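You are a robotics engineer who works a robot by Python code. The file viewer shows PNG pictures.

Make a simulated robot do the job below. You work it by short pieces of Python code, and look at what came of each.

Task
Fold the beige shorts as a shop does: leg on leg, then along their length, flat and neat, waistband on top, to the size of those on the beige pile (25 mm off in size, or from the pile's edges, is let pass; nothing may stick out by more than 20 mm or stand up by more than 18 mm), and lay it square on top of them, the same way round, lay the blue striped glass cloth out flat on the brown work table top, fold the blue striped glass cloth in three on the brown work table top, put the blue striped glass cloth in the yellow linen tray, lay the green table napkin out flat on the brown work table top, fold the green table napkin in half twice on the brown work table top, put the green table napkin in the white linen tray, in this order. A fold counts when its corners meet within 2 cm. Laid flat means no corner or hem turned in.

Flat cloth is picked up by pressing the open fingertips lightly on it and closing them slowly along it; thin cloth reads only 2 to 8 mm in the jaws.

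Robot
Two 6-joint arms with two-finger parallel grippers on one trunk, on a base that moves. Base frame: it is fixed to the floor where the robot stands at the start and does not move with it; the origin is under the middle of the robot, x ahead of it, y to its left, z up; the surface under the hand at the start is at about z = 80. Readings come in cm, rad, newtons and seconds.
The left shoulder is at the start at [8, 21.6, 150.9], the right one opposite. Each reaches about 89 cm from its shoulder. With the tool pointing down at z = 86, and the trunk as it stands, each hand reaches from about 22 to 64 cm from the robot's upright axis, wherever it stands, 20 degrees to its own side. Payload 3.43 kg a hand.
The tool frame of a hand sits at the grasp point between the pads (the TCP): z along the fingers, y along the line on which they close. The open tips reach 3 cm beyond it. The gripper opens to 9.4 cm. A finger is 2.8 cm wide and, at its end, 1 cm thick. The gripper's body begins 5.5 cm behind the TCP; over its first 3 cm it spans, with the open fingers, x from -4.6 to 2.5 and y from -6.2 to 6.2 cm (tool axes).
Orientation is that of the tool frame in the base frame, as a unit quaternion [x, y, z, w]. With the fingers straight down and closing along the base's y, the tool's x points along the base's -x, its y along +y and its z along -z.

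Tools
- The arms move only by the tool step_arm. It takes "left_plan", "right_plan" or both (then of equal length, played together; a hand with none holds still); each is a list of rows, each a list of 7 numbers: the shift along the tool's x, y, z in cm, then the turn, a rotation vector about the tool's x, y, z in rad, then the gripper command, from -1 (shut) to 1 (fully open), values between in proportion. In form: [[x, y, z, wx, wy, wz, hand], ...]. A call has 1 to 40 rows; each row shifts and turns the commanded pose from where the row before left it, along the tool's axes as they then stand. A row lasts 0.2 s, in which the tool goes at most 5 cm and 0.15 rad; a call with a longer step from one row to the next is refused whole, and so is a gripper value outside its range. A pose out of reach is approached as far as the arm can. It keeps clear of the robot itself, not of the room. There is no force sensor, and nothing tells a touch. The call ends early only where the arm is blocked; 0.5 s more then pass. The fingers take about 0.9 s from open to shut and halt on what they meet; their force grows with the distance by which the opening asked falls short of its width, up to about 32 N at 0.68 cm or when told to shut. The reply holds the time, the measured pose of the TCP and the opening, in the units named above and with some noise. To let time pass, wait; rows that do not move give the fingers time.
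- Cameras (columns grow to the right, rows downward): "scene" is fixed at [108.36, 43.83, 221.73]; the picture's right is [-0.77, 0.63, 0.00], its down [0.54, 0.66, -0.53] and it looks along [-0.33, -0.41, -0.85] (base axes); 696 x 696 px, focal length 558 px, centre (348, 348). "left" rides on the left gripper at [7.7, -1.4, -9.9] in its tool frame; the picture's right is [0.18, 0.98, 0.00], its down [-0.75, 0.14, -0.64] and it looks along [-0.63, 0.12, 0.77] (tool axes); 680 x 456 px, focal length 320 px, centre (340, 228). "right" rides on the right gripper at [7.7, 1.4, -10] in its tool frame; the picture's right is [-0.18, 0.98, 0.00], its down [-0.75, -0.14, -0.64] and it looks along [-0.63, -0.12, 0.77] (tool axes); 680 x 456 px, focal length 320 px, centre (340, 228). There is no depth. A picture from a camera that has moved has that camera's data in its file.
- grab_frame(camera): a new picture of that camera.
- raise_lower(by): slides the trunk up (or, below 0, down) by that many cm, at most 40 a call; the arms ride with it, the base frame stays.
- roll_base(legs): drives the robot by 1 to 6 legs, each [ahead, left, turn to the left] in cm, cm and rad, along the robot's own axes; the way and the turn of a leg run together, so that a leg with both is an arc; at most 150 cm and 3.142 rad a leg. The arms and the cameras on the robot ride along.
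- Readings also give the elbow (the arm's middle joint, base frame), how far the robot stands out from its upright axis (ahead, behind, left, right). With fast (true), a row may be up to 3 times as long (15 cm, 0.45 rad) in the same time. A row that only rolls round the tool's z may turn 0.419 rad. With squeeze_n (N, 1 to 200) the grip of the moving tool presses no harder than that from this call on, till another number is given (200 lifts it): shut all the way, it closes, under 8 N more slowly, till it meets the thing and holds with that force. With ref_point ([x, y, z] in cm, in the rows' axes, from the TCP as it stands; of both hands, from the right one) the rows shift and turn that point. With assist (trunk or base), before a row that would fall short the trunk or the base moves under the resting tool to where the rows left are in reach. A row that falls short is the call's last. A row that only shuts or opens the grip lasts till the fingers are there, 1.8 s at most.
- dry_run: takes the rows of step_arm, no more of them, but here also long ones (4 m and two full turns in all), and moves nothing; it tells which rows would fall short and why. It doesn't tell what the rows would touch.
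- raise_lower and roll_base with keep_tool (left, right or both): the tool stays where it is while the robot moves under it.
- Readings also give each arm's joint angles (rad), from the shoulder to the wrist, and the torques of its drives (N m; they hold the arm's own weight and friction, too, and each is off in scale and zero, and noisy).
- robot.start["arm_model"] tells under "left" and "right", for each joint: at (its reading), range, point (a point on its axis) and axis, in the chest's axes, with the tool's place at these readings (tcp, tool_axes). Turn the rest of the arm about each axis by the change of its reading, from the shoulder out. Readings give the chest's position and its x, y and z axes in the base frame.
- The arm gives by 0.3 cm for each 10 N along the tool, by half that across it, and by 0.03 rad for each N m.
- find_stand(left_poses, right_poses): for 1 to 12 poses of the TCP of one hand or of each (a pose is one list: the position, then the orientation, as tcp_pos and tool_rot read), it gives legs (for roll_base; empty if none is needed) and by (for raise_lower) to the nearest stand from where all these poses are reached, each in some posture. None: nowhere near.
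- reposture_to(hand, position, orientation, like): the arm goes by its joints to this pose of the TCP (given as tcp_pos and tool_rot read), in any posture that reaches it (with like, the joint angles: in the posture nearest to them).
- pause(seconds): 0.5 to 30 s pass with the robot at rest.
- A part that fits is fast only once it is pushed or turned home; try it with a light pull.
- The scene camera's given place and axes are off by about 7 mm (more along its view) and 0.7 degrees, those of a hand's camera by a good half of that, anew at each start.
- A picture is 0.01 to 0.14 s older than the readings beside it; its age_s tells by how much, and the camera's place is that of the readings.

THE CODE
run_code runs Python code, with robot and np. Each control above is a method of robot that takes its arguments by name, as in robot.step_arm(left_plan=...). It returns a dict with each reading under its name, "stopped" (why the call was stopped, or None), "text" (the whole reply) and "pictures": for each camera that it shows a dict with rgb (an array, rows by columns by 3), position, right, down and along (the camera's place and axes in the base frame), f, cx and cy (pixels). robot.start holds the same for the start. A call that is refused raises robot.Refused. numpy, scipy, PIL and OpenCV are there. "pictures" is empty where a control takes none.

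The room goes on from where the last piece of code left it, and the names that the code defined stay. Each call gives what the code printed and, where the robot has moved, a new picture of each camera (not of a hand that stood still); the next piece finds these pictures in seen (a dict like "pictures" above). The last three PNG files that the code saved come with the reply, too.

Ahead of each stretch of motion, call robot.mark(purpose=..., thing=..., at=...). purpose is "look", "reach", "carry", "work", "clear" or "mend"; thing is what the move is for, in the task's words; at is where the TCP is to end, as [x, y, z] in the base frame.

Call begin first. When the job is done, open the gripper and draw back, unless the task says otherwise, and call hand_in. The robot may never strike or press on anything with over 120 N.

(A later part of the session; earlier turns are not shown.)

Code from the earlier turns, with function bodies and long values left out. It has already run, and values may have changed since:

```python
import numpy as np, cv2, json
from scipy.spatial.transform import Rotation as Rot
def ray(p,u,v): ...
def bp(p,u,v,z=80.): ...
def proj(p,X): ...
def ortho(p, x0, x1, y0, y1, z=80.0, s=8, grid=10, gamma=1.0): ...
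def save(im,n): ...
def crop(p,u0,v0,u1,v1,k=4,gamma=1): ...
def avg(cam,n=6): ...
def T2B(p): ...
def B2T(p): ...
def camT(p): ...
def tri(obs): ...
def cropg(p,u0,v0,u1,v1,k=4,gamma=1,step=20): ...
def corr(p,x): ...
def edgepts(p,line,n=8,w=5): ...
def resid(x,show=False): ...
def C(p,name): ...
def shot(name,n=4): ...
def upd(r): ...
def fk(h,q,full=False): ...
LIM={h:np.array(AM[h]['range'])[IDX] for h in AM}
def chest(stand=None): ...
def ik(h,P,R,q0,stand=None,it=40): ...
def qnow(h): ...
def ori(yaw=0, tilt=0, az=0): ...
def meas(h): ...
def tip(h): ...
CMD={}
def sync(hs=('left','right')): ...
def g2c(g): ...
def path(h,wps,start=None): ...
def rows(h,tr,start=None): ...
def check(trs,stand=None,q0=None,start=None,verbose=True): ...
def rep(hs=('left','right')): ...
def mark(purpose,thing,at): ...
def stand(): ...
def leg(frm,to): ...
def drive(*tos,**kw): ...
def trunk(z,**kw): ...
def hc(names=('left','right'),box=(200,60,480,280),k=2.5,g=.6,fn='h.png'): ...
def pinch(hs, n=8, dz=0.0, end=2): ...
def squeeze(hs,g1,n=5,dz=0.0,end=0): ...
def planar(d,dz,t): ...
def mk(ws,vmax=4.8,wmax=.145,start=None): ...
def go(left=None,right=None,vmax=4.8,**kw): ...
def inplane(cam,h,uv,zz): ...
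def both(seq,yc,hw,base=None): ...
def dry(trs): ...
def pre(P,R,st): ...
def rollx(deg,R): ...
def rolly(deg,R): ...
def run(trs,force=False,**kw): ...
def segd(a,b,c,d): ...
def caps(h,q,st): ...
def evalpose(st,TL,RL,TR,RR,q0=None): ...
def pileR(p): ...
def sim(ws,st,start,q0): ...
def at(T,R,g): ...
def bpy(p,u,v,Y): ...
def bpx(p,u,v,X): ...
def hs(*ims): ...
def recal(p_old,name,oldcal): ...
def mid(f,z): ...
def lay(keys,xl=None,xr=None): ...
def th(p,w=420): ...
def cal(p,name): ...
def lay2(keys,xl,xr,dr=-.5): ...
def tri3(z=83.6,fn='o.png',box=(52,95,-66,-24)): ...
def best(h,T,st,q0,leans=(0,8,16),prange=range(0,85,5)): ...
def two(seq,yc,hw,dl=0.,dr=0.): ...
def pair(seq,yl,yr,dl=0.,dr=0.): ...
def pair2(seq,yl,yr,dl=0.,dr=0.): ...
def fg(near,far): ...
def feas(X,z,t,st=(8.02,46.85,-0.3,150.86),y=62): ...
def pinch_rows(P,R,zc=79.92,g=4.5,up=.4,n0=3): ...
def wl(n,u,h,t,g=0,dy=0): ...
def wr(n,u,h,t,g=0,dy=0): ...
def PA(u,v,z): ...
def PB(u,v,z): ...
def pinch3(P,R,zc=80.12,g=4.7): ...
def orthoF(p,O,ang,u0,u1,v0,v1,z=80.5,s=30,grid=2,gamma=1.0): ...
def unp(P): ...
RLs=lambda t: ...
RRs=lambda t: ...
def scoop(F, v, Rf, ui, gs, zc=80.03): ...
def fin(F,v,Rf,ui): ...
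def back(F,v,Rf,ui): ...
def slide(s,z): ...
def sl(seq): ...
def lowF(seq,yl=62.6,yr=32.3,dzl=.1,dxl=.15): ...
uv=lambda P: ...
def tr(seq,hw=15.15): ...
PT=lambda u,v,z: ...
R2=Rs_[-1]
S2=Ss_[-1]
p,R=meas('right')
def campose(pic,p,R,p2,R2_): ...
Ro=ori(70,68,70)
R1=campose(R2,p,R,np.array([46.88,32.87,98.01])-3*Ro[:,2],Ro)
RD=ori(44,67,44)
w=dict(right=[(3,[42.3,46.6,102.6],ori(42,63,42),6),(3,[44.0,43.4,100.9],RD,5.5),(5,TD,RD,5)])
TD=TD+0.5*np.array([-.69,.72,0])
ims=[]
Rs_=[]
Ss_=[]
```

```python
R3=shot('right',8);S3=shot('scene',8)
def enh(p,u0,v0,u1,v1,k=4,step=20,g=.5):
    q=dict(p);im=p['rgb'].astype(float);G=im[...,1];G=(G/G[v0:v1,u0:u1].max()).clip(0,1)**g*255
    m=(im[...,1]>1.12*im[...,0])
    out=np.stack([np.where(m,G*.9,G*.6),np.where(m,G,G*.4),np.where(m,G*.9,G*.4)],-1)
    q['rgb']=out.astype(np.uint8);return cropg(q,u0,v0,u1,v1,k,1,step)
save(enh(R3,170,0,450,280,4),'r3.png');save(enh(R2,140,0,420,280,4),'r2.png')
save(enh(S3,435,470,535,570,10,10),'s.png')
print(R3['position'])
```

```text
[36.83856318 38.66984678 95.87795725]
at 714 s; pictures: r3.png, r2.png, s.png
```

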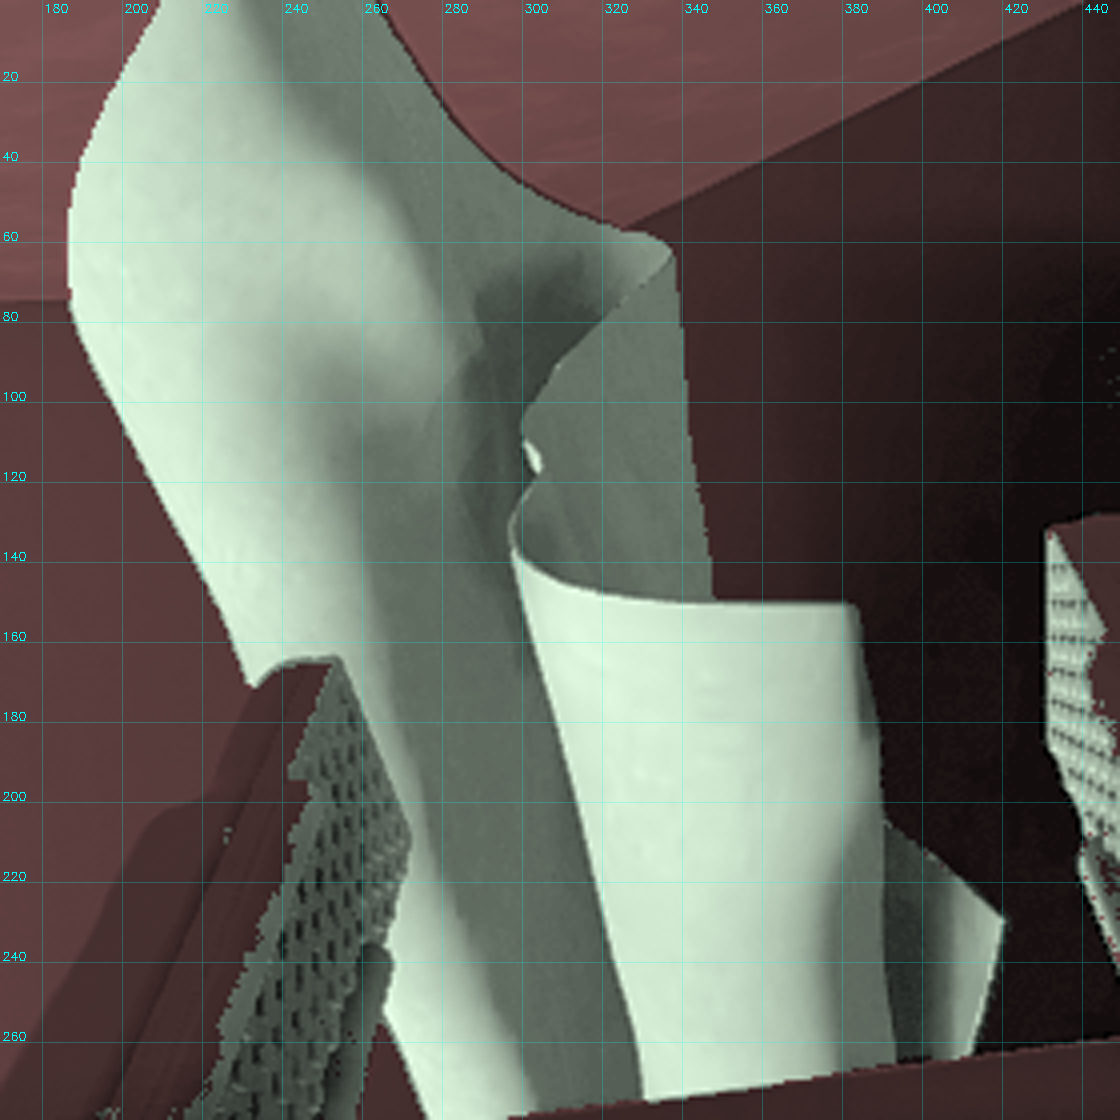

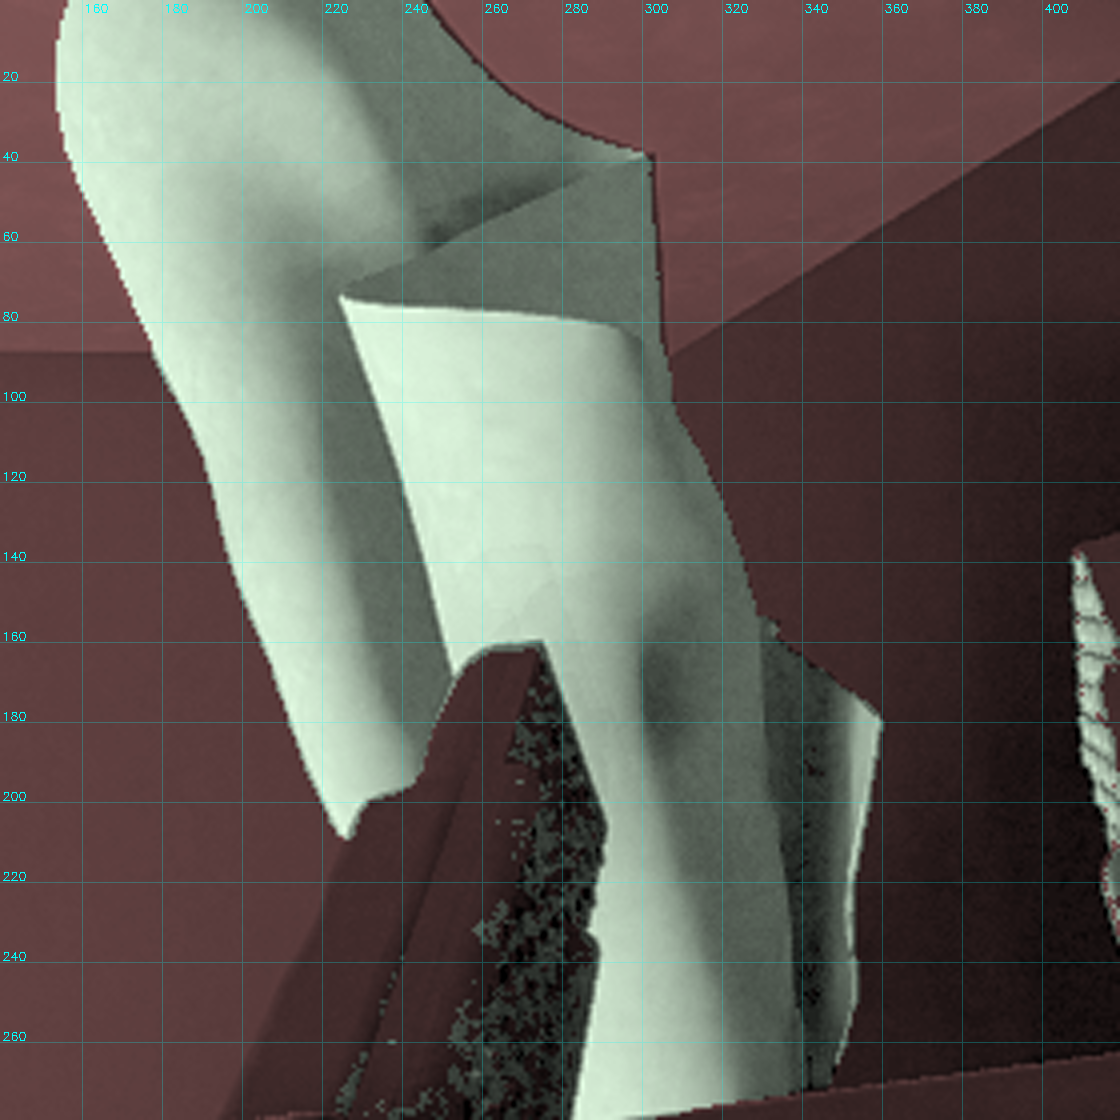

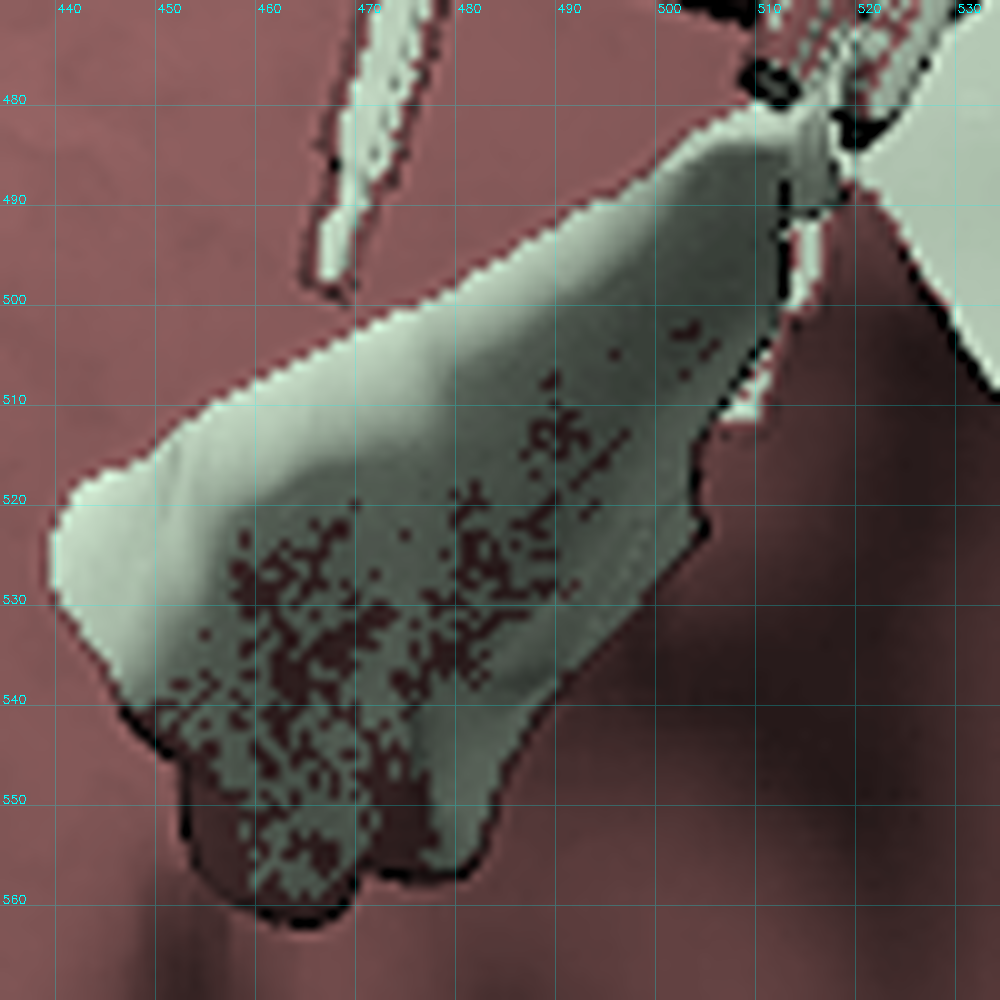

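```python
print('curl',tri([(R2,226,74),(R3,298,138)]))
for a in ((290,80),(297,83),(303,88),(307,97)):
    print(a,'corner',tri([(R2,*a),(R3,383,151)]),tri([(R2,*a),(R3,383,151),(R1,411,129)]))
print('R1/R3',tri([(R3,383,151),(R1,411,129)]))
print('mid',[tri([(R2,260,77),(R3,u,149)]) for u in (320,335,350)])
print('edge up',[tri([(R2,330,160),(R3,390,v)]) for v in (190,205,220,235)])
print('edge up2',[tri([(R2,337,230),(R3,392,v)]) for v in (240,260,280)])
print('B',tri([(R2,359,179),(R3,420,229)]),tri([(R2,359,179),(R3,420,229),(S3,505,522)]))
print('B hem',tri([(R2,331,155),(R3,391,205)]))
print('far vertex',tri([(R2,302,39),(R3,337,61)]))
```

```text
curl (array([49.68, 46.93, 95.82]), array([0.01, 0.01]))
(290, 80) corner (array([46.47, 48.86, 97.01]), array([0.06, 0.06])) (array([46.94, 49.17, 96.97]), array([0.12, 0.17, 0.1 ]))
(297, 83) corner (array([46.98, 49.45, 97.03]), array([0.01, 0.01])) (array([47.1 , 49.53, 97.02]), array([0.03, 0.04, 0.02]))
(303, 88) corner (array([47.59, 50.1 , 97.1 ]), array([0., 0.])) (array([47.26, 49.87, 97.1 ]), array([0.1 , 0.08, 0.09]))
(307, 97) corner (array([48.38, 50.83, 97.26]), array([0.11, 0.11])) (array([47.43, 50.15, 97.24]), array([0.34, 0.21, 0.26]))
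R1/R3 (array([47.14, 49.63, 97.04]), array([0.01, 0.01]))
mid [(array([49.45, 48.29, 96.28]), array([0.41, 0.41])), (array([48.33, 48.02, 96.48]), array([0.16, 0.16])), (array([47.22, 47.71, 96.67]), array([0.05, 0.05]))]
edge up [(array([ 51.56,  54.05, 100.46]), array([0.47, 0.47])), (array([ 50.37,  52.95, 100.79]), array([0.09, 0.09])), (array([ 49.06,  51.78, 101.03]), array([0.24, 0.24])), (array([ 47.78,  50.64, 101.2 ]), array([0.51, 0.51]))]
edge up2 [(array([ 53.65,  55.39, 105.48]), array([1.08, 1.08])), (array([ 52.29,  54.11, 105.72]), array([0.43, 0.43])), (array([ 50.33,  52.39, 105.58]), array([0.1, 0.1]))]
B (array([ 48.82,  53.8 , 102.37]), array([0.03, 0.03])) (array([ 48.67,  53.62, 102.33]), array([0.08, 0.03, 0.05]))
B hem (array([ 49.88,  52.66, 100.58]), array([0.03, 0.03]))
far vertex (array([56.35, 55.97, 90.89]), array([0.09, 0.09]))
at 714 s; pictures: none, as the robot has not moved
```

```python
st=(2.9,42.6,-.1,150.9);res=[]
q0={h:qnow(h) for h in('left','right')}
A0=np.array([54.1,51.8,130.1]);D0=np.array([47.1,49.6,97.0])
for dl in (25,40,55):
  for XL,YL in ((54,52),(58,56),(54,60),(58,62),(50,62),(62,60),(54,68)):
    for tl in (78,):
      TL=np.array([XL,YL,130.]);RL=ori(-150+dl,tl,30+dl)
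      Rz=Rot.from_euler('z',dl,degrees=True).as_matrix();D=TL+Rz@(D0-A0)
      for azr in (15,25,35,45):
        for tr in (52,60):
          RR=ori(azr,tr,azr);a=np.radians(azr);TR=D+[2.8*np.cos(a),2.8*np.sin(a),.9]
          qq=dict(left=q0['left'],right=[-.8,-.1,1.6,-.4,-.7,.4])
          o,cl=evalpose(st,TL,RL,TR,RR,qq);o2,cl2=evalpose(st,TL,RL,TR-9*RR[:,2],RR,qq)
          res.append((134+dl-azr,dl,XL,YL,azr,tr,round(o['left'][0],2),round(min(o['right'][0],o2['right'][0]),2),round(min(cl,cl2),1),o['right'][1].round(2)))
ok=[r for r in res if r[6]>.08 and r[7]>.1 and r[8]>5 and r[0]>=145]
for r in sorted(ok,key=lambda r:(r[1],-r[0]))[:60]: print(r)
```

```text
at 714 s; pictures: none, as the robot has not moved
```

```python
for r in res:
    if r[4]==25 and r[5]==52: print(r)
print(q0, LIM['left'])
```

```text
(134, 25, 54, 52, 25, 52, np.float64(0.16), np.float64(0.48), np.float64(1.4), array([-0.69, -0.14,  1.76, -0.3 , -0.75,  0.38]))
(134, 25, 58, 56, 25, 52, np.float64(0.26), np.float64(0.61), np.float64(0.2), array([-0.71,  0.01,  1.59, -0.31, -0.74,  0.4 ]))
(134, 25, 54, 60, 25, 52, np.float64(0.26), np.float64(0.62), np.float64(-1.2), array([-0.86,  0.01,  1.6 , -0.47, -0.8 ,  0.61]))
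(134, 25, 58, 62, 25, 52, np.float64(0.25), np.float64(0.73), np.float64(-1.6), array([-0.82,  0.13,  1.45, -0.44, -0.76,  0.57]))
(134, 25, 50, 62, 25, 52, np.float64(0.24), np.float64(0.61), np.float64(-1.6), array([-0.99, -0.01,  1.62, -0.57, -0.87,  0.75]))
(134, 25, 62, 60, 25, 52, np.float64(0.36), np.float64(0.76), np.float64(-0.6), array([-0.72,  0.18,  1.4 , -0.34, -0.71,  0.43]))
(134, 25, 54, 68, 25, 52, np.float64(0.34), np.float64(0.78), np.float64(-3.3), array([-0.99,  0.2 ,  1.37, -0.59, -0.83,  0.78]))
(149, 40, 54, 52, 25, 52, np.float64(-0.04), np.float64(0.48), np.float64(1.9), array([-0.63, -0.13,  1.75, -0.23, -0.73,  0.29]))
(149, 40, 58, 56, 25, 52, np.float64(0.06), np.float64(0.61), np.float64(0.6), array([-0.66,  0.02,  1.58, -0.26, -0.73,  0.33]))
(149, 40, 54, 60, 25, 52, np.float64(0.08), np.float64(0.62), np.float64(-1.3), array([-0.81,  0.02,  1.59, -0.42, -0.78,  0.54]))
(149, 40, 58, 62, 25, 52, np.float64(0.16), np.float64(0.73), np.float64(-1.7), array([-0.77,  0.14,  1.45, -0.39, -0.74,  0.51]))
(149, 40, 50, 62, 25, 52, np.float64(0.07), np.float64(0.6), np.float64(-1.9), array([-0.93, -0.01,  1.63, -0.53, -0.84,  0.69]))
(149, 40, 62, 60, 25, 52, np.float64(0.16), np.float64(0.77), np.float64(-0.2), array([-0.67,  0.19,  1.38, -0.29, -0.7 ,  0.37]))
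(149, 40, 54, 68, 25, 52, np.float64(0.21), np.float64(0.8), np.float64(-4.2), array([-0.94,  0.19,  1.38, -0.55, -0.81,  0.73]))
(164, 55, 54, 52, 25, 52, np.float64(-0.21), np.float64(0.5), np.float64(3.5), array([-0.58, -0.1 ,  1.72, -0.17, -0.72,  0.21]))
(164, 55, 58, 56, 25, 52, np.float64(-0.12), np.float64(0.64), np.float64(2.2), array([-0.61,  0.05,  1.55, -0.21, -0.71,  0.26]))
(164, 55, 54, 60, 25, 52, np.float64(-0.15), np.float64(0.63), np.float64(-0.3), array([-0.76,  0.03,  1.57, -0.37, -0.76,  0.48]))
(164, 55, 58, 62, 25, 52, np.float64(-0.1), np.float64(0.75), np.float64(-0.6), array([-0.73,  0.16,  1.42, -0.35, -0.72,  0.45]))
(164, 55, 50, 62, 25, 52, np.float64(-0.14), np.float64(0.61), np.float64(-1.4), array([-0.88, -0.  ,  1.61, -0.48, -0.81,  0.63]))
(164, 55, 62, 60, 25, 52, np.float64(-0.03), np.float64(0.8), np.float64(1.6), array([-0.63,  0.21,  1.35, -0.25, -0.68,  0.31]))
(164, 55, 54, 68, 25, 52, np.float64(-0.01), np.float64(0.81), np.float64(-3.9), array([-0.9 ,  0.2 ,  1.36, -0.52, -0.78,  0.68]))
{'left': array([-0.798,  0.12 ,  2.227, -1.248, -1.546, -2.377]), 'right': array([-0.506, -0.255,  1.702,  0.716, -0.377, -0.785])} [[-1.8675   1.8675 ]
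 [-1.15192  2.16421]
 [ 0.03491  2.56563]
 [-2.86234  2.86234]
 [-2.00713  2.00713]
 [-3.00197  3.00197]]
at 714 s; pictures: none, as the robot has not moved
```

```python
def psi(R):
    e=-R[:,0];d=np.array([0,0,-1.]);ax=np.cross(e,d);s=np.linalg.norm(ax);a=np.arctan2(s,e@d)
    z=Rot.from_rotvec(ax/max(s,1e-9)*a).apply(R[:,2]);return np.degrees(np.arctan2(z[1],z[0])),np.degrees(a)
print(psi(CMD['left'][1]),evalpose(st,tip('left'),CMD['left'][1],tip('right'),CMD['right'][1],q0)[1])
s_=(st[0],st[1],np.radians(st[2]),st[3])
Ls=[]
for XL,YL in ((54,52),(60,54),(60,60),(66,56),(66,64),(56,60),(56,66),(62,68)):
  for tl in (60,70,80,90):
    for az in (45,55,65,75,85):
      for ro in (0,25,45):
        RL=ori(az-180+ro,tl,az);TL=np.array([XL,YL,130.])
        q,e,m,el=ik('left',TL-3*RL[:,2],RL,q0['left'],s_)
        ps,a=psi(RL)
        if e<3e-3 and m>.07 and a<48 and ps>=60: Ls.append((ps,a,XL,YL,tl,az,ro,m,q,TL,RL))
print(len(Ls))
out=[]
for ps,a,XL,YL,tl,az,ro,m,q,TL,RL in Ls:
    cL=caps('left',q,s_);Rz=Rot.from_euler('z',ps-30,degrees=True).as_matrix();D=TL+Rz@(D0-A0)
    for azr,tr in ((30,62),(35,66),(45,67),(55,68),(50,72)):
        rel=134+ps-30-azr
        if rel<135: continue
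        RR=ori(azr,tr,azr);aa=np.radians(azr);TR=D+[2.8*np.cos(aa),2.8*np.sin(aa),.9];cl=99;mm=9;q6=9
        for T in (TR,TR-8*RR[:,2]):
            qr,e,mr,el=ik('right',T-3*RR[:,2],RR,[-.8,-.1,1.6,-.2,-.6,.2],s_);cR=caps('right',qr,s_)
            cl=min(cl,min(segd(a_,b,c,d)-r1-r2 for a_,b,r1 in cL for c,d,r2 in cR));mm=min(mm,mr-100*e);q6=min(q6,abs(qr[4]))
        if cl>4 and mm>.1 and q6>.25: out.append((round(rel),round(ps),round(a),XL,YL,tl,az,ro,round(m,2),azr,tr,round(cl,1),round(mm,2),round(q6,2)))
print(len(out))
for r in sorted(out,key=lambda r:-r[0]+.3*r[2])[:40]: print([float(x) for x in r])
```

```text
(np.float64(29.999999999999993), np.float64(11.999999999999998)) 16.12076353627652
121
153
[159.0, 85.0, 0.0, 66.0, 64.0, 90.0, 85.0, 0.0, 0.12, 30.0, 62.0, 6.3, 0.99, 0.33]
[159.0, 85.0, 10.0, 66.0, 64.0, 80.0, 85.0, 0.0, 0.07, 30.0, 62.0, 7.5, 0.99, 0.33]
[154.0, 85.0, 0.0, 56.0, 66.0, 90.0, 85.0, 0.0, 0.1, 35.0, 66.0, 5.2, 0.9, 0.32]
[161.0, 87.0, 27.0, 66.0, 64.0, 80.0, 85.0, 25.0, 0.07, 30.0, 62.0, 7.6, 0.97, 0.33]
[161.0, 87.0, 27.0, 62.0, 68.0, 80.0, 85.0, 25.0, 0.1, 30.0, 62.0, 4.1, 0.96, 0.38]
[159.0, 85.0, 25.0, 66.0, 64.0, 90.0, 85.0, 25.0, 0.12, 30.0, 62.0, 6.3, 0.99, 0.33]
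[163.0, 89.0, 46.0, 66.0, 64.0, 80.0, 85.0, 45.0, 0.07, 30.0, 62.0, 7.6, 0.96, 0.32]
[163.0, 89.0, 46.0, 62.0, 68.0, 80.0, 85.0, 45.0, 0.1, 30.0, 62.0, 4.2, 1.0, 0.38]
[149.0, 75.0, 0.0, 60.0, 54.0, 90.0, 75.0, 0.0, 0.07, 30.0, 62.0, 6.5, 0.73, 0.42]
[149.0, 75.0, 0.0, 60.0, 60.0, 90.0, 75.0, 0.0, 0.17, 30.0, 62.0, 4.2, 0.78, 0.43]
[149.0, 75.0, 0.0, 66.0, 56.0, 90.0, 75.0, 0.0, 0.15, 30.0, 62.0, 7.3, 0.9, 0.38]
[149.0, 75.0, 0.0, 66.0, 64.0, 90.0, 75.0, 0.0, 0.27, 30.0, 62.0, 4.4, 1.03, 0.35]
[154.0, 85.0, 25.0, 56.0, 66.0, 90.0, 85.0, 25.0, 0.1, 35.0, 66.0, 5.2, 0.9, 0.32]
[149.0, 75.0, 10.0, 60.0, 60.0, 80.0, 75.0, 0.0, 0.1, 30.0, 62.0, 5.4, 0.78, 0.43]
[149.0, 75.0, 10.0, 66.0, 56.0, 80.0, 75.0, 0.0, 0.1, 30.0, 62.0, 8.9, 0.9, 0.38]
[149.0, 75.0, 10.0, 66.0, 64.0, 80.0, 75.0, 0.0, 0.21, 30.0, 62.0, 5.8, 1.03, 0.35]
[159.0, 85.0, 45.0, 66.0, 64.0, 90.0, 85.0, 45.0, 0.12, 30.0, 62.0, 6.3, 0.99, 0.33]
[144.0, 75.0, 0.0, 60.0, 54.0, 90.0, 75.0, 0.0, 0.07, 35.0, 66.0, 9.3, 0.71, 0.33]
[144.0, 75.0, 0.0, 60.0, 60.0, 90.0, 75.0, 0.0, 0.17, 35.0, 66.0, 7.2, 0.86, 0.29]
[144.0, 75.0, 0.0, 66.0, 56.0, 90.0, 75.0, 0.0, 0.15, 35.0, 66.0, 10.1, 0.89, 0.31]
[144.0, 85.0, 0.0, 66.0, 64.0, 90.0, 85.0, 0.0, 0.12, 45.0, 67.0, 10.9, 0.87, 0.3]
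[144.0, 75.0, 0.0, 56.0, 60.0, 90.0, 75.0, 0.0, 0.13, 35.0, 66.0, 6.6, 0.73, 0.31]
[144.0, 75.0, 0.0, 56.0, 66.0, 90.0, 75.0, 0.0, 0.24, 35.0, 66.0, 4.5, 0.89, 0.34]
[144.0, 85.0, 0.0, 56.0, 66.0, 90.0, 85.0, 0.0, 0.1, 45.0, 67.0, 7.6, 0.89, 0.27]
[144.0, 75.0, 0.0, 62.0, 68.0, 90.0, 75.0, 0.0, 0.31, 35.0, 66.0, 4.8, 1.01, 0.26]
[153.0, 79.0, 32.0, 66.0, 64.0, 70.0, 75.0, 25.0, 0.13, 30.0, 62.0, 7.2, 1.01, 0.34]
[149.0, 75.0, 20.0, 66.0, 64.0, 70.0, 75.0, 0.0, 0.13, 30.0, 62.0, 6.8, 1.03, 0.35]
[151.0, 77.0, 27.0, 60.0, 60.0, 80.0, 75.0, 25.0, 0.1, 30.0, 62.0, 5.5, 0.78, 0.42]
[151.0, 77.0, 27.0, 66.0, 56.0, 80.0, 75.0, 25.0, 0.1, 30.0, 62.0, 8.9, 0.9, 0.38]
[151.0, 77.0, 27.0, 66.0, 64.0, 80.0, 75.0, 25.0, 0.21, 30.0, 62.0, 5.9, 1.02, 0.34]
[149.0, 75.0, 25.0, 60.0, 54.0, 90.0, 75.0, 25.0, 0.07, 30.0, 62.0, 6.5, 0.73, 0.42]
[149.0, 75.0, 25.0, 60.0, 60.0, 90.0, 75.0, 25.0, 0.17, 30.0, 62.0, 4.2, 0.78, 0.43]
[149.0, 75.0, 25.0, 66.0, 56.0, 90.0, 75.0, 25.0, 0.15, 30.0, 62.0, 7.3, 0.9, 0.38]
[149.0, 75.0, 25.0, 66.0, 64.0, 90.0, 75.0, 25.0, 0.27, 30.0, 62.0, 4.4, 1.03, 0.35]
[144.0, 75.0, 10.0, 60.0, 60.0, 80.0, 75.0, 0.0, 0.1, 35.0, 66.0, 8.4, 0.86, 0.29]
[144.0, 75.0, 10.0, 66.0, 56.0, 80.0, 75.0, 0.0, 0.1, 35.0, 66.0, 11.8, 0.89, 0.31]
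[144.0, 85.0, 10.0, 66.0, 64.0, 80.0, 85.0, 0.0, 0.07, 45.0, 67.0, 12.5, 0.87, 0.3]
[144.0, 75.0, 10.0, 56.0, 66.0, 80.0, 75.0, 0.0, 0.16, 35.0, 66.0, 5.3, 0.89, 0.34]
[144.0, 75.0, 10.0, 62.0, 68.0, 80.0, 75.0, 0.0, 0.24, 35.0, 66.0, 5.9, 1.01, 0.26]
[154.0, 85.0, 45.0, 56.0, 66.0, 90.0, 85.0, 45.0, 0.1, 35.0, 66.0, 5.2, 0.9, 0.32]
at 714 s; pictures: none, as the robot has not moved
```

```python
RL=ori(-95,86,85);RD=ori(37,66,37)
w=dict(left=[(16,[65,63.5,130],RL,0)],right=[(16,[55.5,50.8,100.5],RD,7)])
trs=mk(w);check(trs);dry(trs)
mark('work','green table napkin',[65,60.5,130])
run(trs)
ims=[];Rs_=[];Ss_=[]
for i in range(3):
    Rr_=shot('right',1);S=shot('scene',1);Rs_.append(Rr_);Ss_.append(S)
    ims.append(enh(Rr_,210,0,470,280,2.5))
save(np.hstack(ims),'r.png')
```

```text
left n 16 OK err 0.001 marg 0.09@15 elbowz 115 dq 0.09 |q6|min 1.56 q4min 1.19 step 1.5 turn 0.075 [-0.43  0.69  1.19 -1.61 -1.92 -1.88]
right n 16 OK err 0.000 marg 0.87@0 elbowz 114 dq 0.04 |q6|min 0.37 q4min 1.63 step 0.7 turn 0.010 [-0.55 -0.08  1.63  0.22 -0.41 -0.24]
every row is in reach
left n 16 OK err 0.001 marg 0.09@15 elbowz 115 dq 0.09 |q6|min 1.56 q4min 1.19 step 1.5 turn 0.075 [-0.43  0.69  1.19 -1.61 -1.92 -1.88]
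right n 16 OK err 0.000 marg 0.87@0 elbowz 114 dq 0.04 |q6|min 0.37 q4min 1.63 step 0.7 turn 0.010 [-0.55 -0.08  1.63  0.22 -0.41 -0.24]
  left tip [ 65.17  63.13 130.05] d [ 0.17 -0.37  0.05] drot 0.003 gap 0.21 t 717.9
  right tip [ 55.44  50.73 100.54] d [-0.06 -0.07  0.03] drot 0.003 gap 7.01 t 717.9
at 718 s; pictures: scene, right, left, r.png
```

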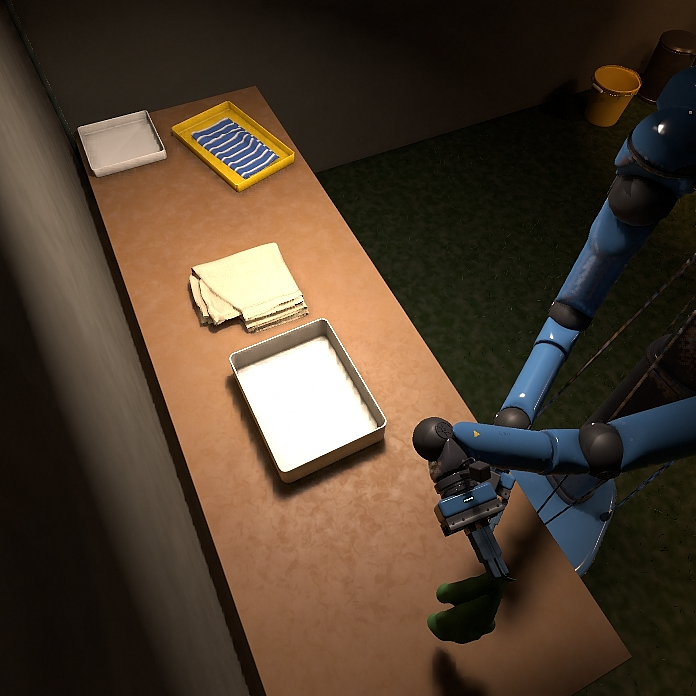

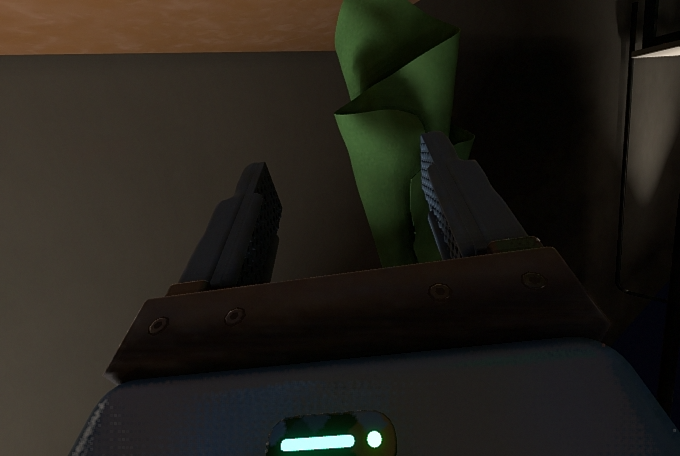

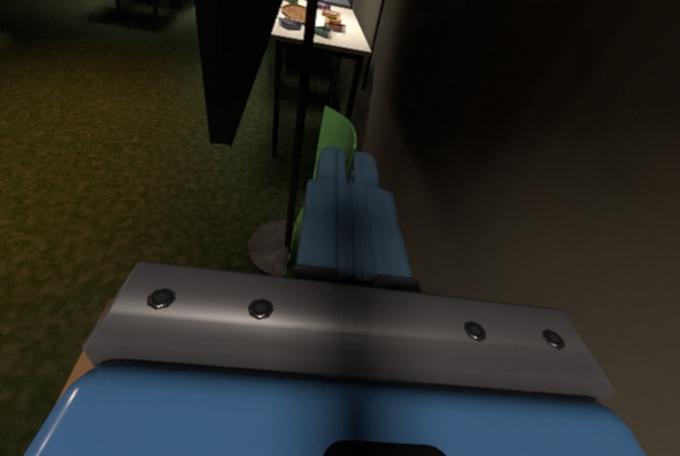

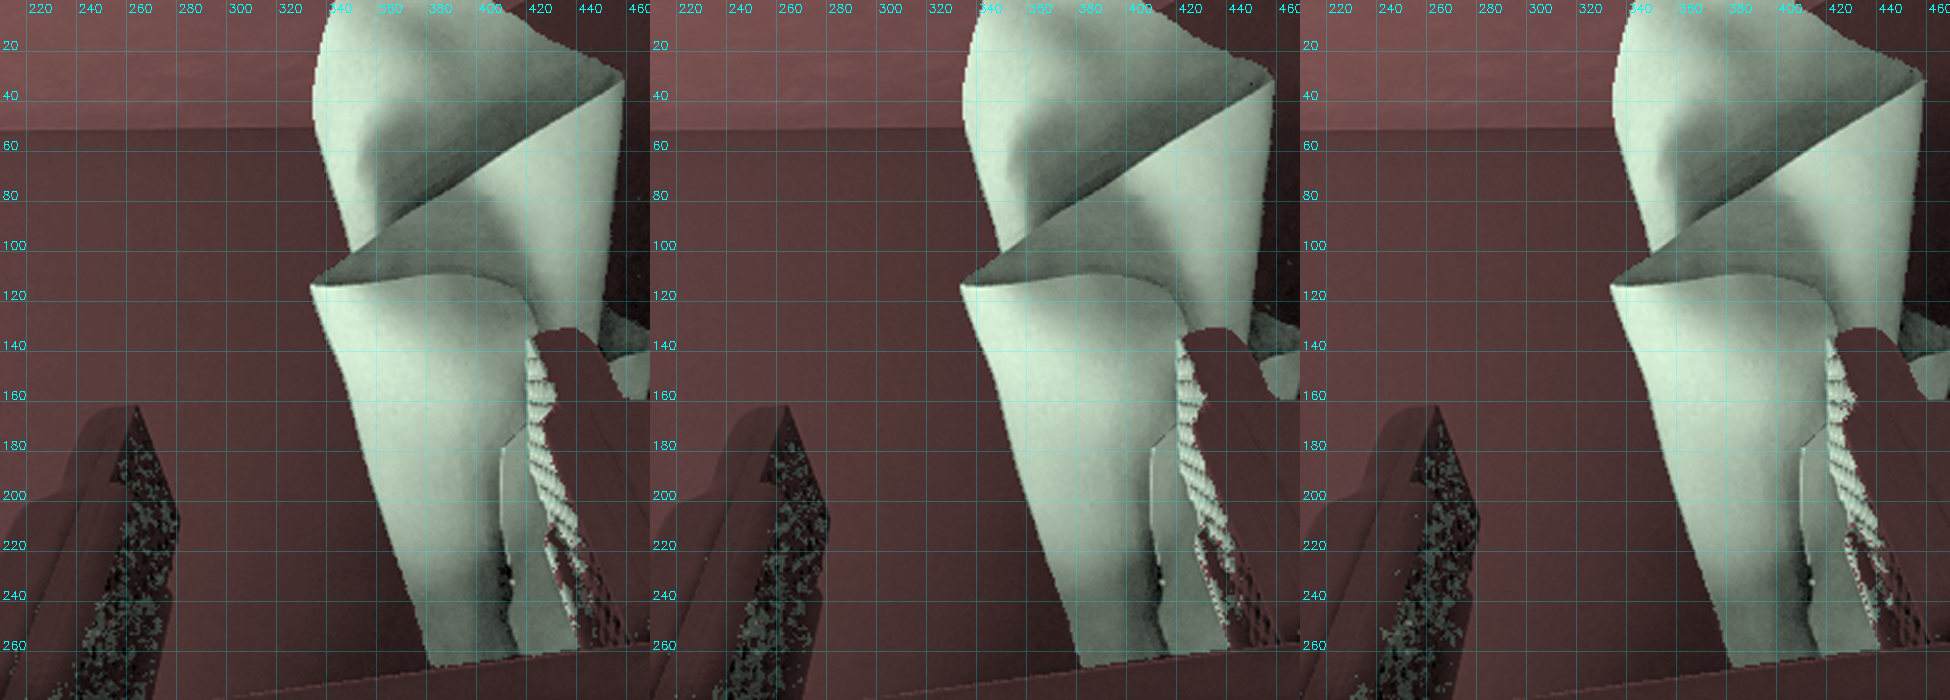

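```python
R4=shot('right',8);S4=shot('scene',8);L4=shot('left',4)
save(enh(R4,300,0,520,280,5),'r4.png')
save(enh(S4,415,555,525,660,10,10),'s.png')
# virtual cameras: older views expressed in the present cloth frame
Rz=Rot.from_euler('z',55,degrees=True).as_matrix();A1=tip('left')
def rotcam(p):
    q=dict(p);q['position']=A1+Rz@(np.array(p['position'])-A0)
    for k in('right','down','along'): q[k]=Rz@np.array(p[k])
    return q
for nm,P in (('B',[48.7,53.6,102.3]),('Bhem',[49.9,52.7,100.6]),('D',[47.1,49.6,97]),('curl',[49.7,46.9,95.8]),('far',[56.35,56,90.9])):
    Q=A1+Rz@(np.array(P)-A0);print(nm,Q.round(1),proj(R4,Q).round(0),proj(S4,Q).round(0))
print(R4['position'])
```

```text
B [ 60.6  59.7 102.3] [411. 176.] [473. 576.]
Bhem [ 62.   60.2 100.6] [400. 154.] [467. 583.]
D [63.  56.1 97. ] [343. 114.] [449. 570.]
curl [66.7 56.7 95.8] [322. 105.] [435. 582.]
far [63.  67.4 90.9] [441.  23.] [472. 627.]
[42.55782519 42.42624751 98.53264395]
at 718 s; pictures: r4.png, s.png
```

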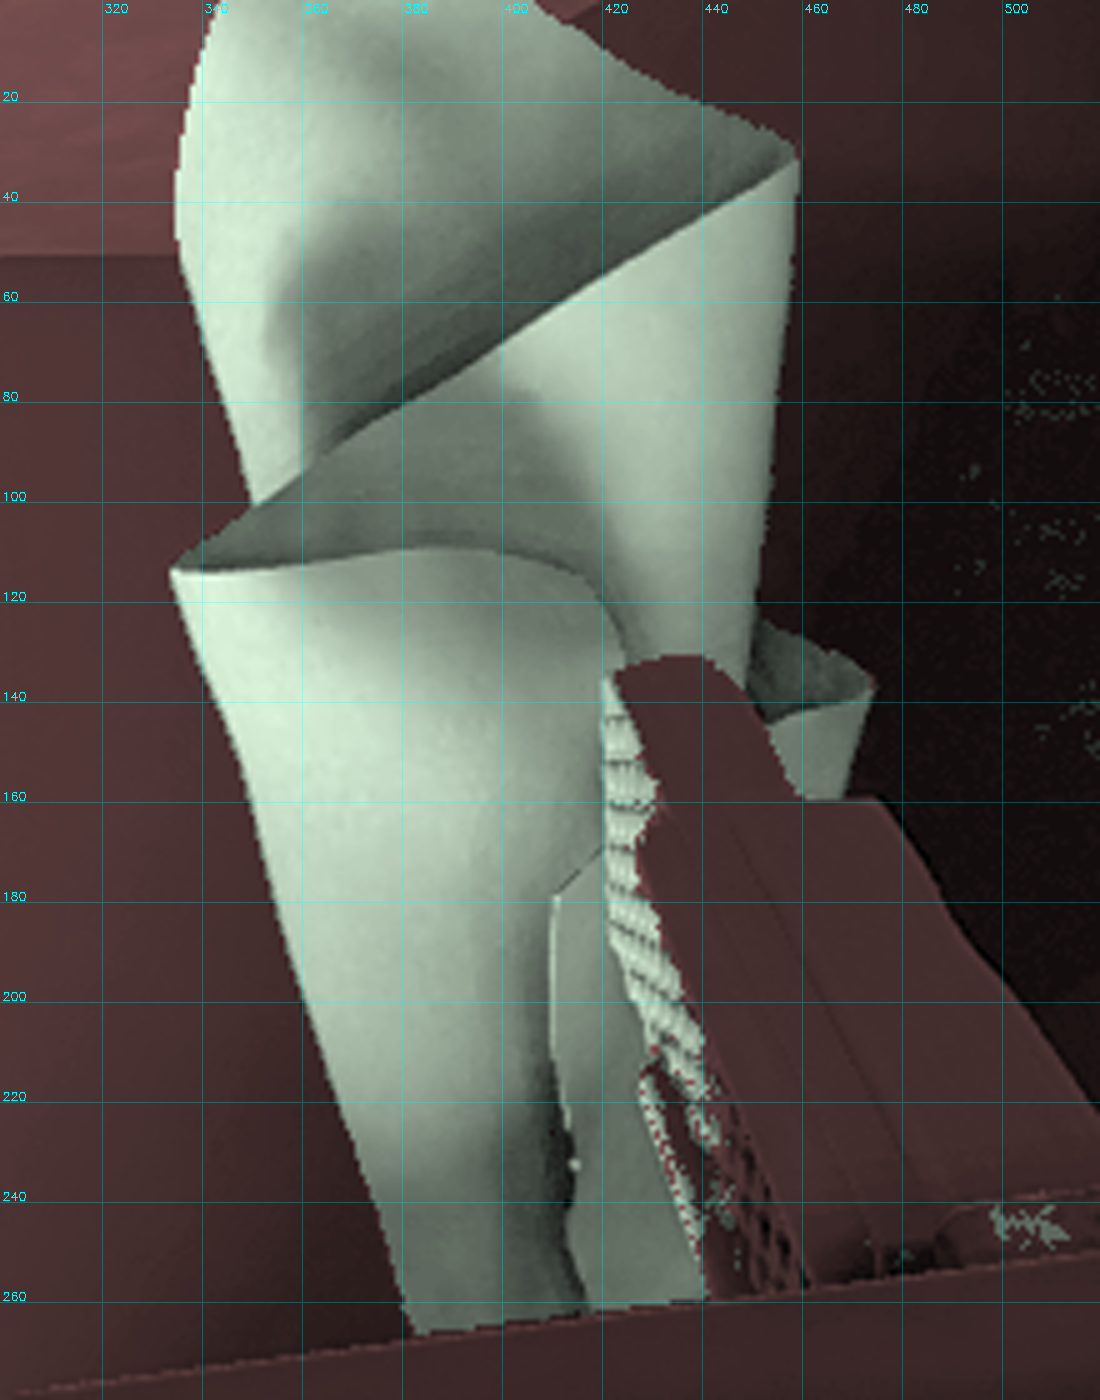

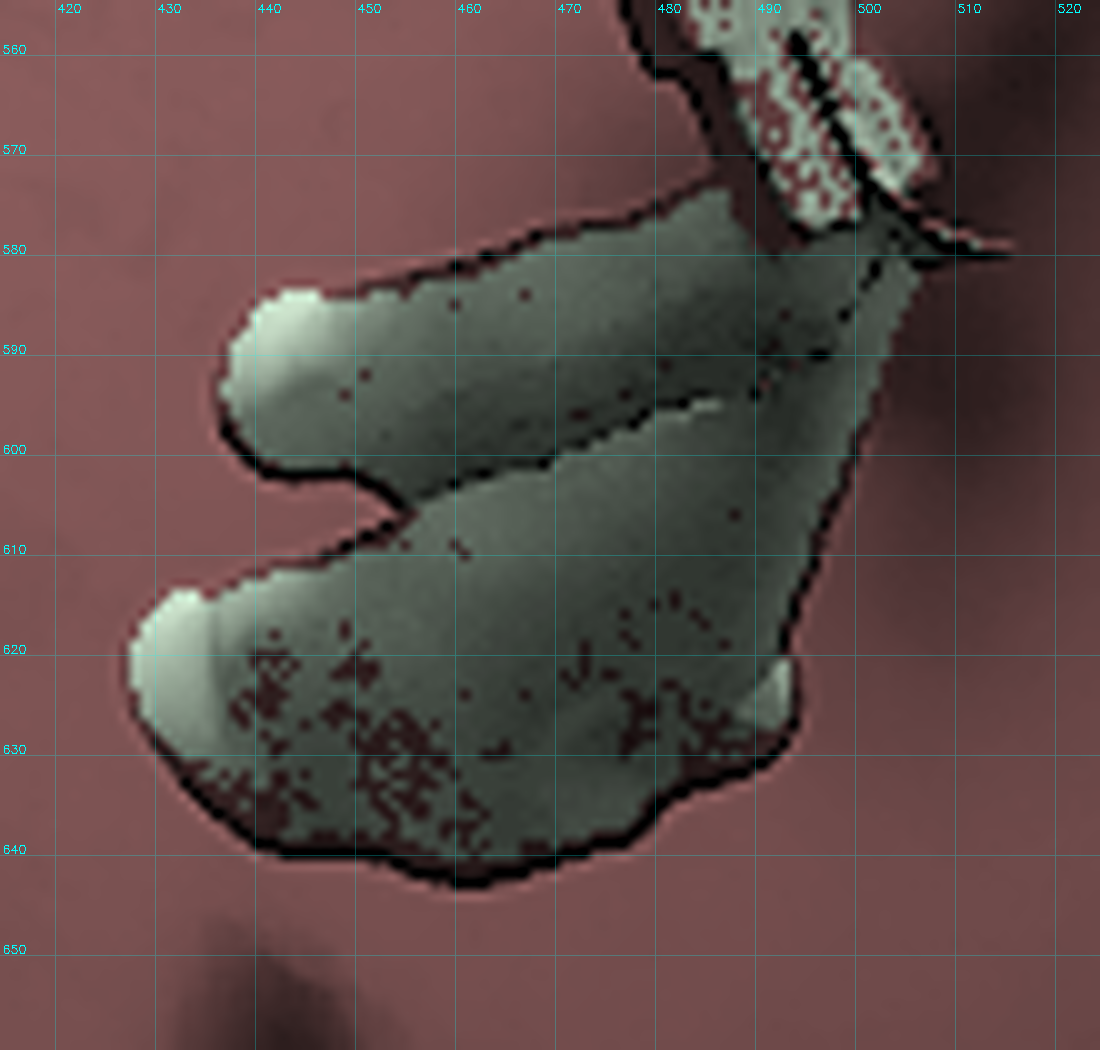

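```python
def linedir(obs):
    N=[]
    for p,a,b in obs:
        n=np.cross(ray(p,*a)[1],ray(p,*b)[1]);N.append(n/np.linalg.norm(n))
    u,s,vt=np.linalg.svd(np.array(N));d=vt[-1];return d,s.round(2)
r2,r3,s3=rotcam(R2),rotcam(R3),rotcam(S3)
print(tri([(r2,359,179),(r3,420,229),(R4,410.5,179)]))
d,s=linedir([(r2,(359,179),(335,160)),(r3,(420,229),(393,207)),(R4,(410.5,179),(452,145)),(s3,(505,522),(490,537))]);d=d*np.sign(-d[2]);print('bottom hem',d.round(2),s,np.degrees(np.arctan2(d[1],d[0])),np.degrees(np.arcsin(d[2])))
e,s=linedir([(r2,(359,179),(352,225)),(r3,(420,229),(412,262)),(R4,(410.5,179),(411,215))]);e=e*np.sign(e[2]);print('H2',e.round(2),s,np.degrees(np.arctan2(e[1],e[0])),np.degrees(np.arcsin(e[2])))
n=np.cross(d,e);n/=np.linalg.norm(n);print('normal',n.round(2),'angle',np.degrees(np.arccos(d@e)))
# depth of inner pleat along R4 rays
for uv_ in ((334,114),(385,109),(415,114),(424,130),(473,138)):
    o,dd=ray(R4,*uv_);dd=dd/np.linalg.norm(dd)
    print(uv_,[((o+dd*t).round(1).tolist(),proj(S4,o+dd*t).round().astype(int).tolist()) for t in (24,27,30,33)])
```

```text
(array([ 60.55,  59.67, 102.33]), array([0.07, 0.09, 0.12]))
bottom hem [ 0.27  0.93 -0.25] [1.62 1.17 0.11] 74.00416257637691 -14.307380968415082
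H2 [0.28 0.15 0.95] [1.53 0.81 0.01] 27.600986825222947 71.51675914614052
normal [ 0.92 -0.32 -0.22] angle 91.2916389311782
(334, 114) [([62.8, 55.2, 96.9], [448, 566]), ([65.3, 56.8, 96.7], [441, 579]), ([67.8, 58.4, 96.5], [435, 592]), ([70.4, 60.0, 96.3], [428, 606])]
(385, 109) [([60.7, 58.1, 97.2], [464, 574]), ([62.9, 60.1, 97.0], [459, 588]), ([65.2, 62.0, 96.9], [455, 603]), ([67.5, 64.0, 96.7], [450, 618])]
(415, 114) [([59.3, 59.6, 97.9], [474, 577]), ([61.4, 61.7, 97.8], [471, 592]), ([63.5, 63.8, 97.7], [468, 607]), ([65.6, 66.0, 97.6], [464, 623])]
(424, 130) [([59.0, 59.9, 99.0], [477, 577]), ([61.1, 62.1, 99.1], [475, 592]), ([63.1, 64.3, 99.2], [472, 607]), ([65.2, 66.5, 99.2], [469, 623])]
(473, 138) [([56.6, 61.8, 100.1], [493, 579]), ([58.3, 64.3, 100.3], [493, 595]), ([60.1, 66.7, 100.5], [493, 611]), ([61.8, 69.1, 100.7], [493, 627])]
at 718 s; pictures: none, as the robot has not moved
```

```python
Bc=np.array([60.55,59.67,102.33])
zt=d/np.linalg.norm(d);zt=Rot.from_euler('z',-4,degrees=True).apply(zt);xt=-(e-(e@zt)*zt);xt/=np.linalg.norm(xt);RD=np.column_stack([xt,np.cross(zt,xt),zt])
print(Rot.from_matrix(ori(70,76,70).T@RD).as_rotvec(degrees=True))
TD=Bc+2.5*d+1.9*e-.3*n
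w=dict(right=[(7,TD-6.5*zt,RD,3.5)])
trs=mk(w);check(trs);dry(trs)
mark('reach','green table napkin',TD-3*zt)
run(trs)
ims=[];Rs_=[]
for i in range(2):
    Rr_=shot('right',2);Rs_.append(Rr_)
    im=enh(Rr_,220,0,480,280,3.5)
    for P,c in ((Bc,(255,0,0)),(TD,(0,0,255))):
        q=proj(Rr_,P);cv2.circle(im,(int((q[0]-220+.5)*3.5),int((q[1]+.5)*3.5)),5,c,1)
    ims.append(im)
save(np.hstack(ims),'r.png')
```

```text
[ 0.02909268  0.30662569 12.34357689]
right n 7 OK err 0.000 marg 0.94@0 elbowz 114 dq 0.24 |q6|min 0.43 q4min 1.30 step 1.7 turn 0.101 [-0.34  0.22  1.3   1.29 -0.9  -1.22]
every row is in reach
right n 7 OK err 0.000 marg 0.94@0 elbowz 114 dq 0.24 |q6|min 0.43 q4min 1.30 step 1.7 turn 0.101 [-0.34  0.22  1.3   1.29 -0.9  -1.22]
  right tip [ 59.24  56.31 105.18] d [-0.09 -0.15  0.  ] drot 0.007 gap 3.5 t 719.9
at 720 s; pictures: scene, right, r.png
```

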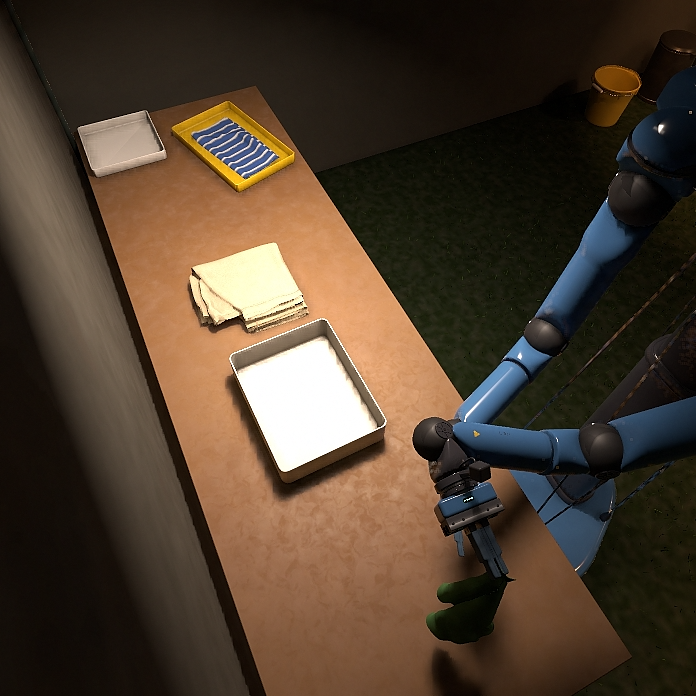

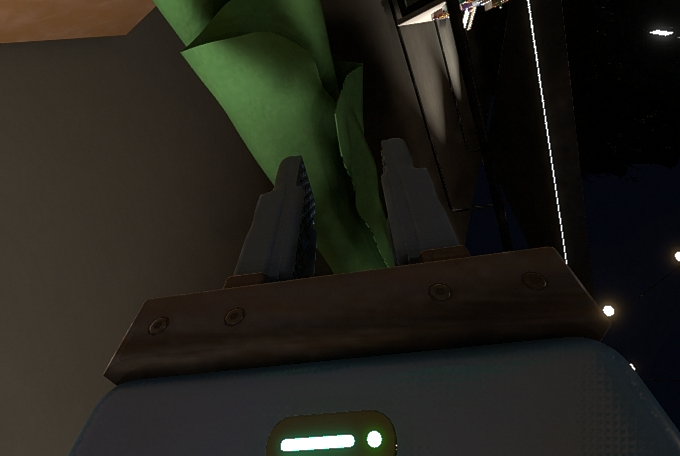

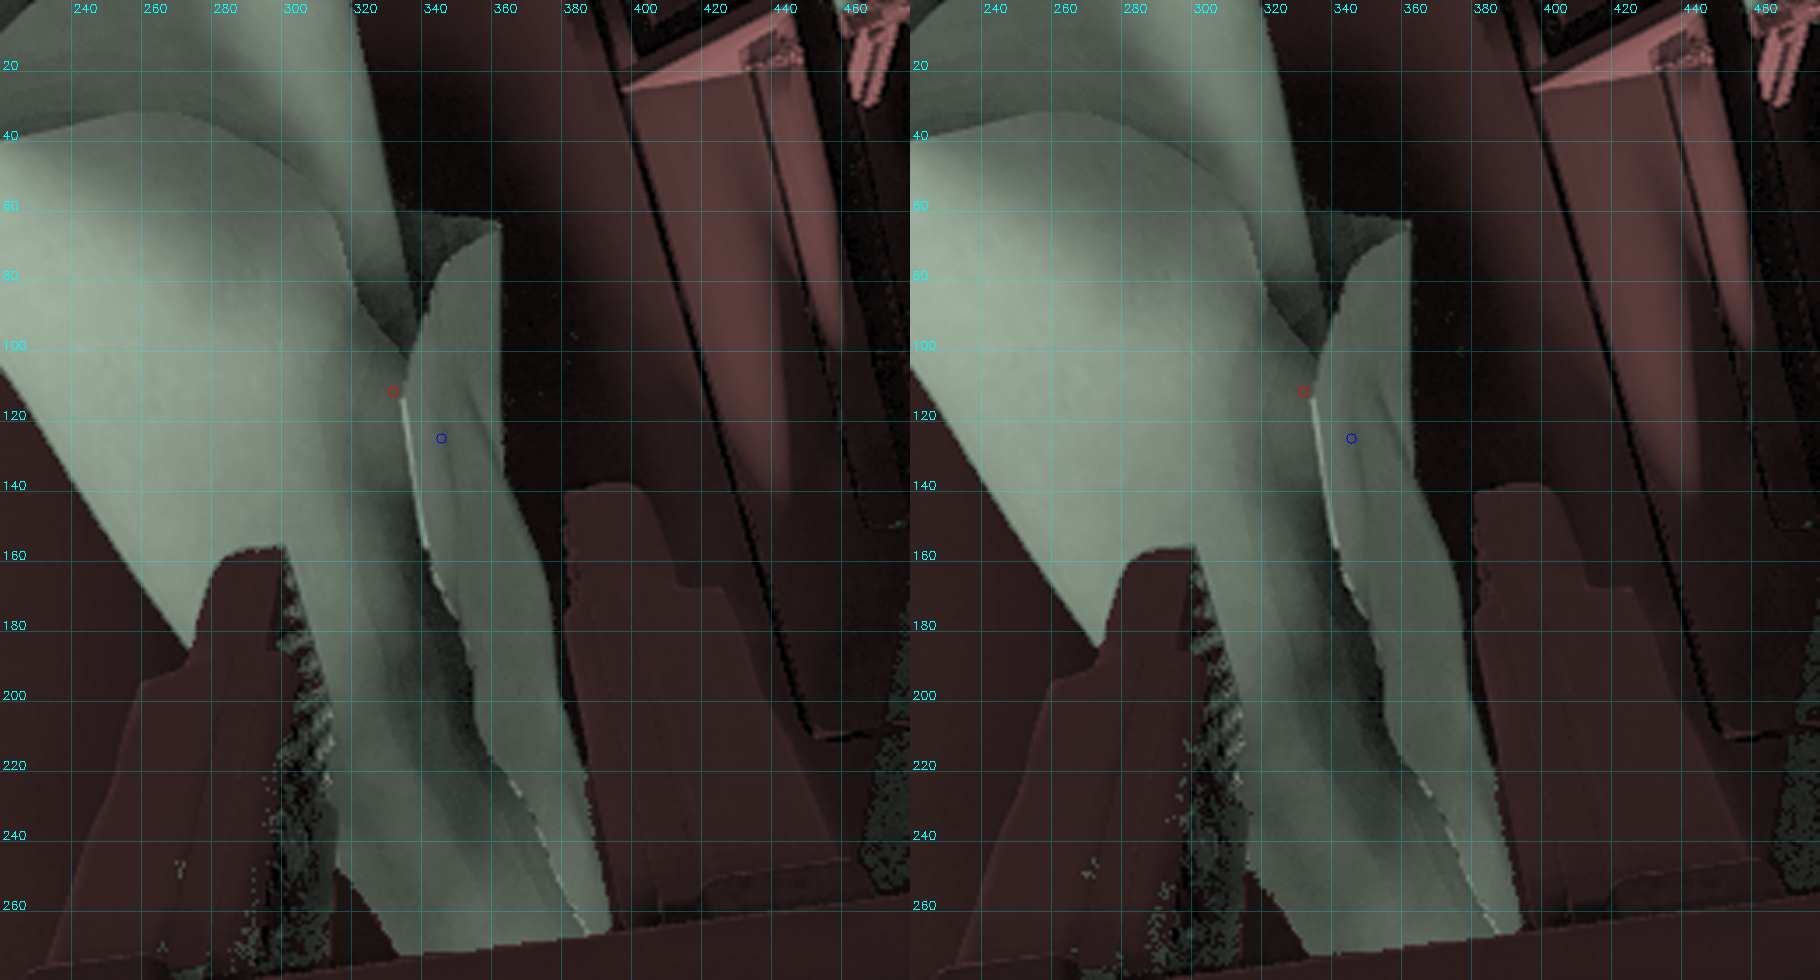

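```python
R5=Rs_[-1]
B2,res_=tri([(R5,335,114),(R4,410.5,179)]);print(B2,res_)
print('inner',tri([(R5,315,62),(R4,415,114)]),tri([(R5,322,85),(R4,424,130)]),tri([(R5,265,32),(R4,385,109)]),tri([(R5,183,51),(R4,334,114)]))
assert np.linalg.norm(B2-Bc)<1
TD=B2+2.6*d+1.9*e-.3*n
go(right=[(5,TD,RD,3.2)])
Rr_=shot('right',3);save(enh(Rr_,220,0,480,280,4),'r.png')
```

```text
[ 60.31  59.41 102.45] [0.06 0.06]
inner (array([62.26, 62.76, 98.66]), array([0.9, 0.9])) (array([ 63.57,  64.94, 100.01]), array([0.84, 0.84])) (array([62.9 , 60.15, 97.2 ]), array([0.2, 0.2])) (array([66.13, 57.39, 96.67]), array([0.06, 0.06]))
right n 5 OK err 0.000 marg 1.01@4 elbowz 116 dq 0.07 |q6|min 0.77 q4min 1.05 step 1.9 turn 0.000 [-0.44  0.36  1.05  1.38 -0.77 -1.33]
  right tip [ 61.15  62.21 103.68] d [-0.1  -0.    0.01] drot 0.005 gap 3.22 t 721.5
at 722 s; pictures: scene, right, r.png
```

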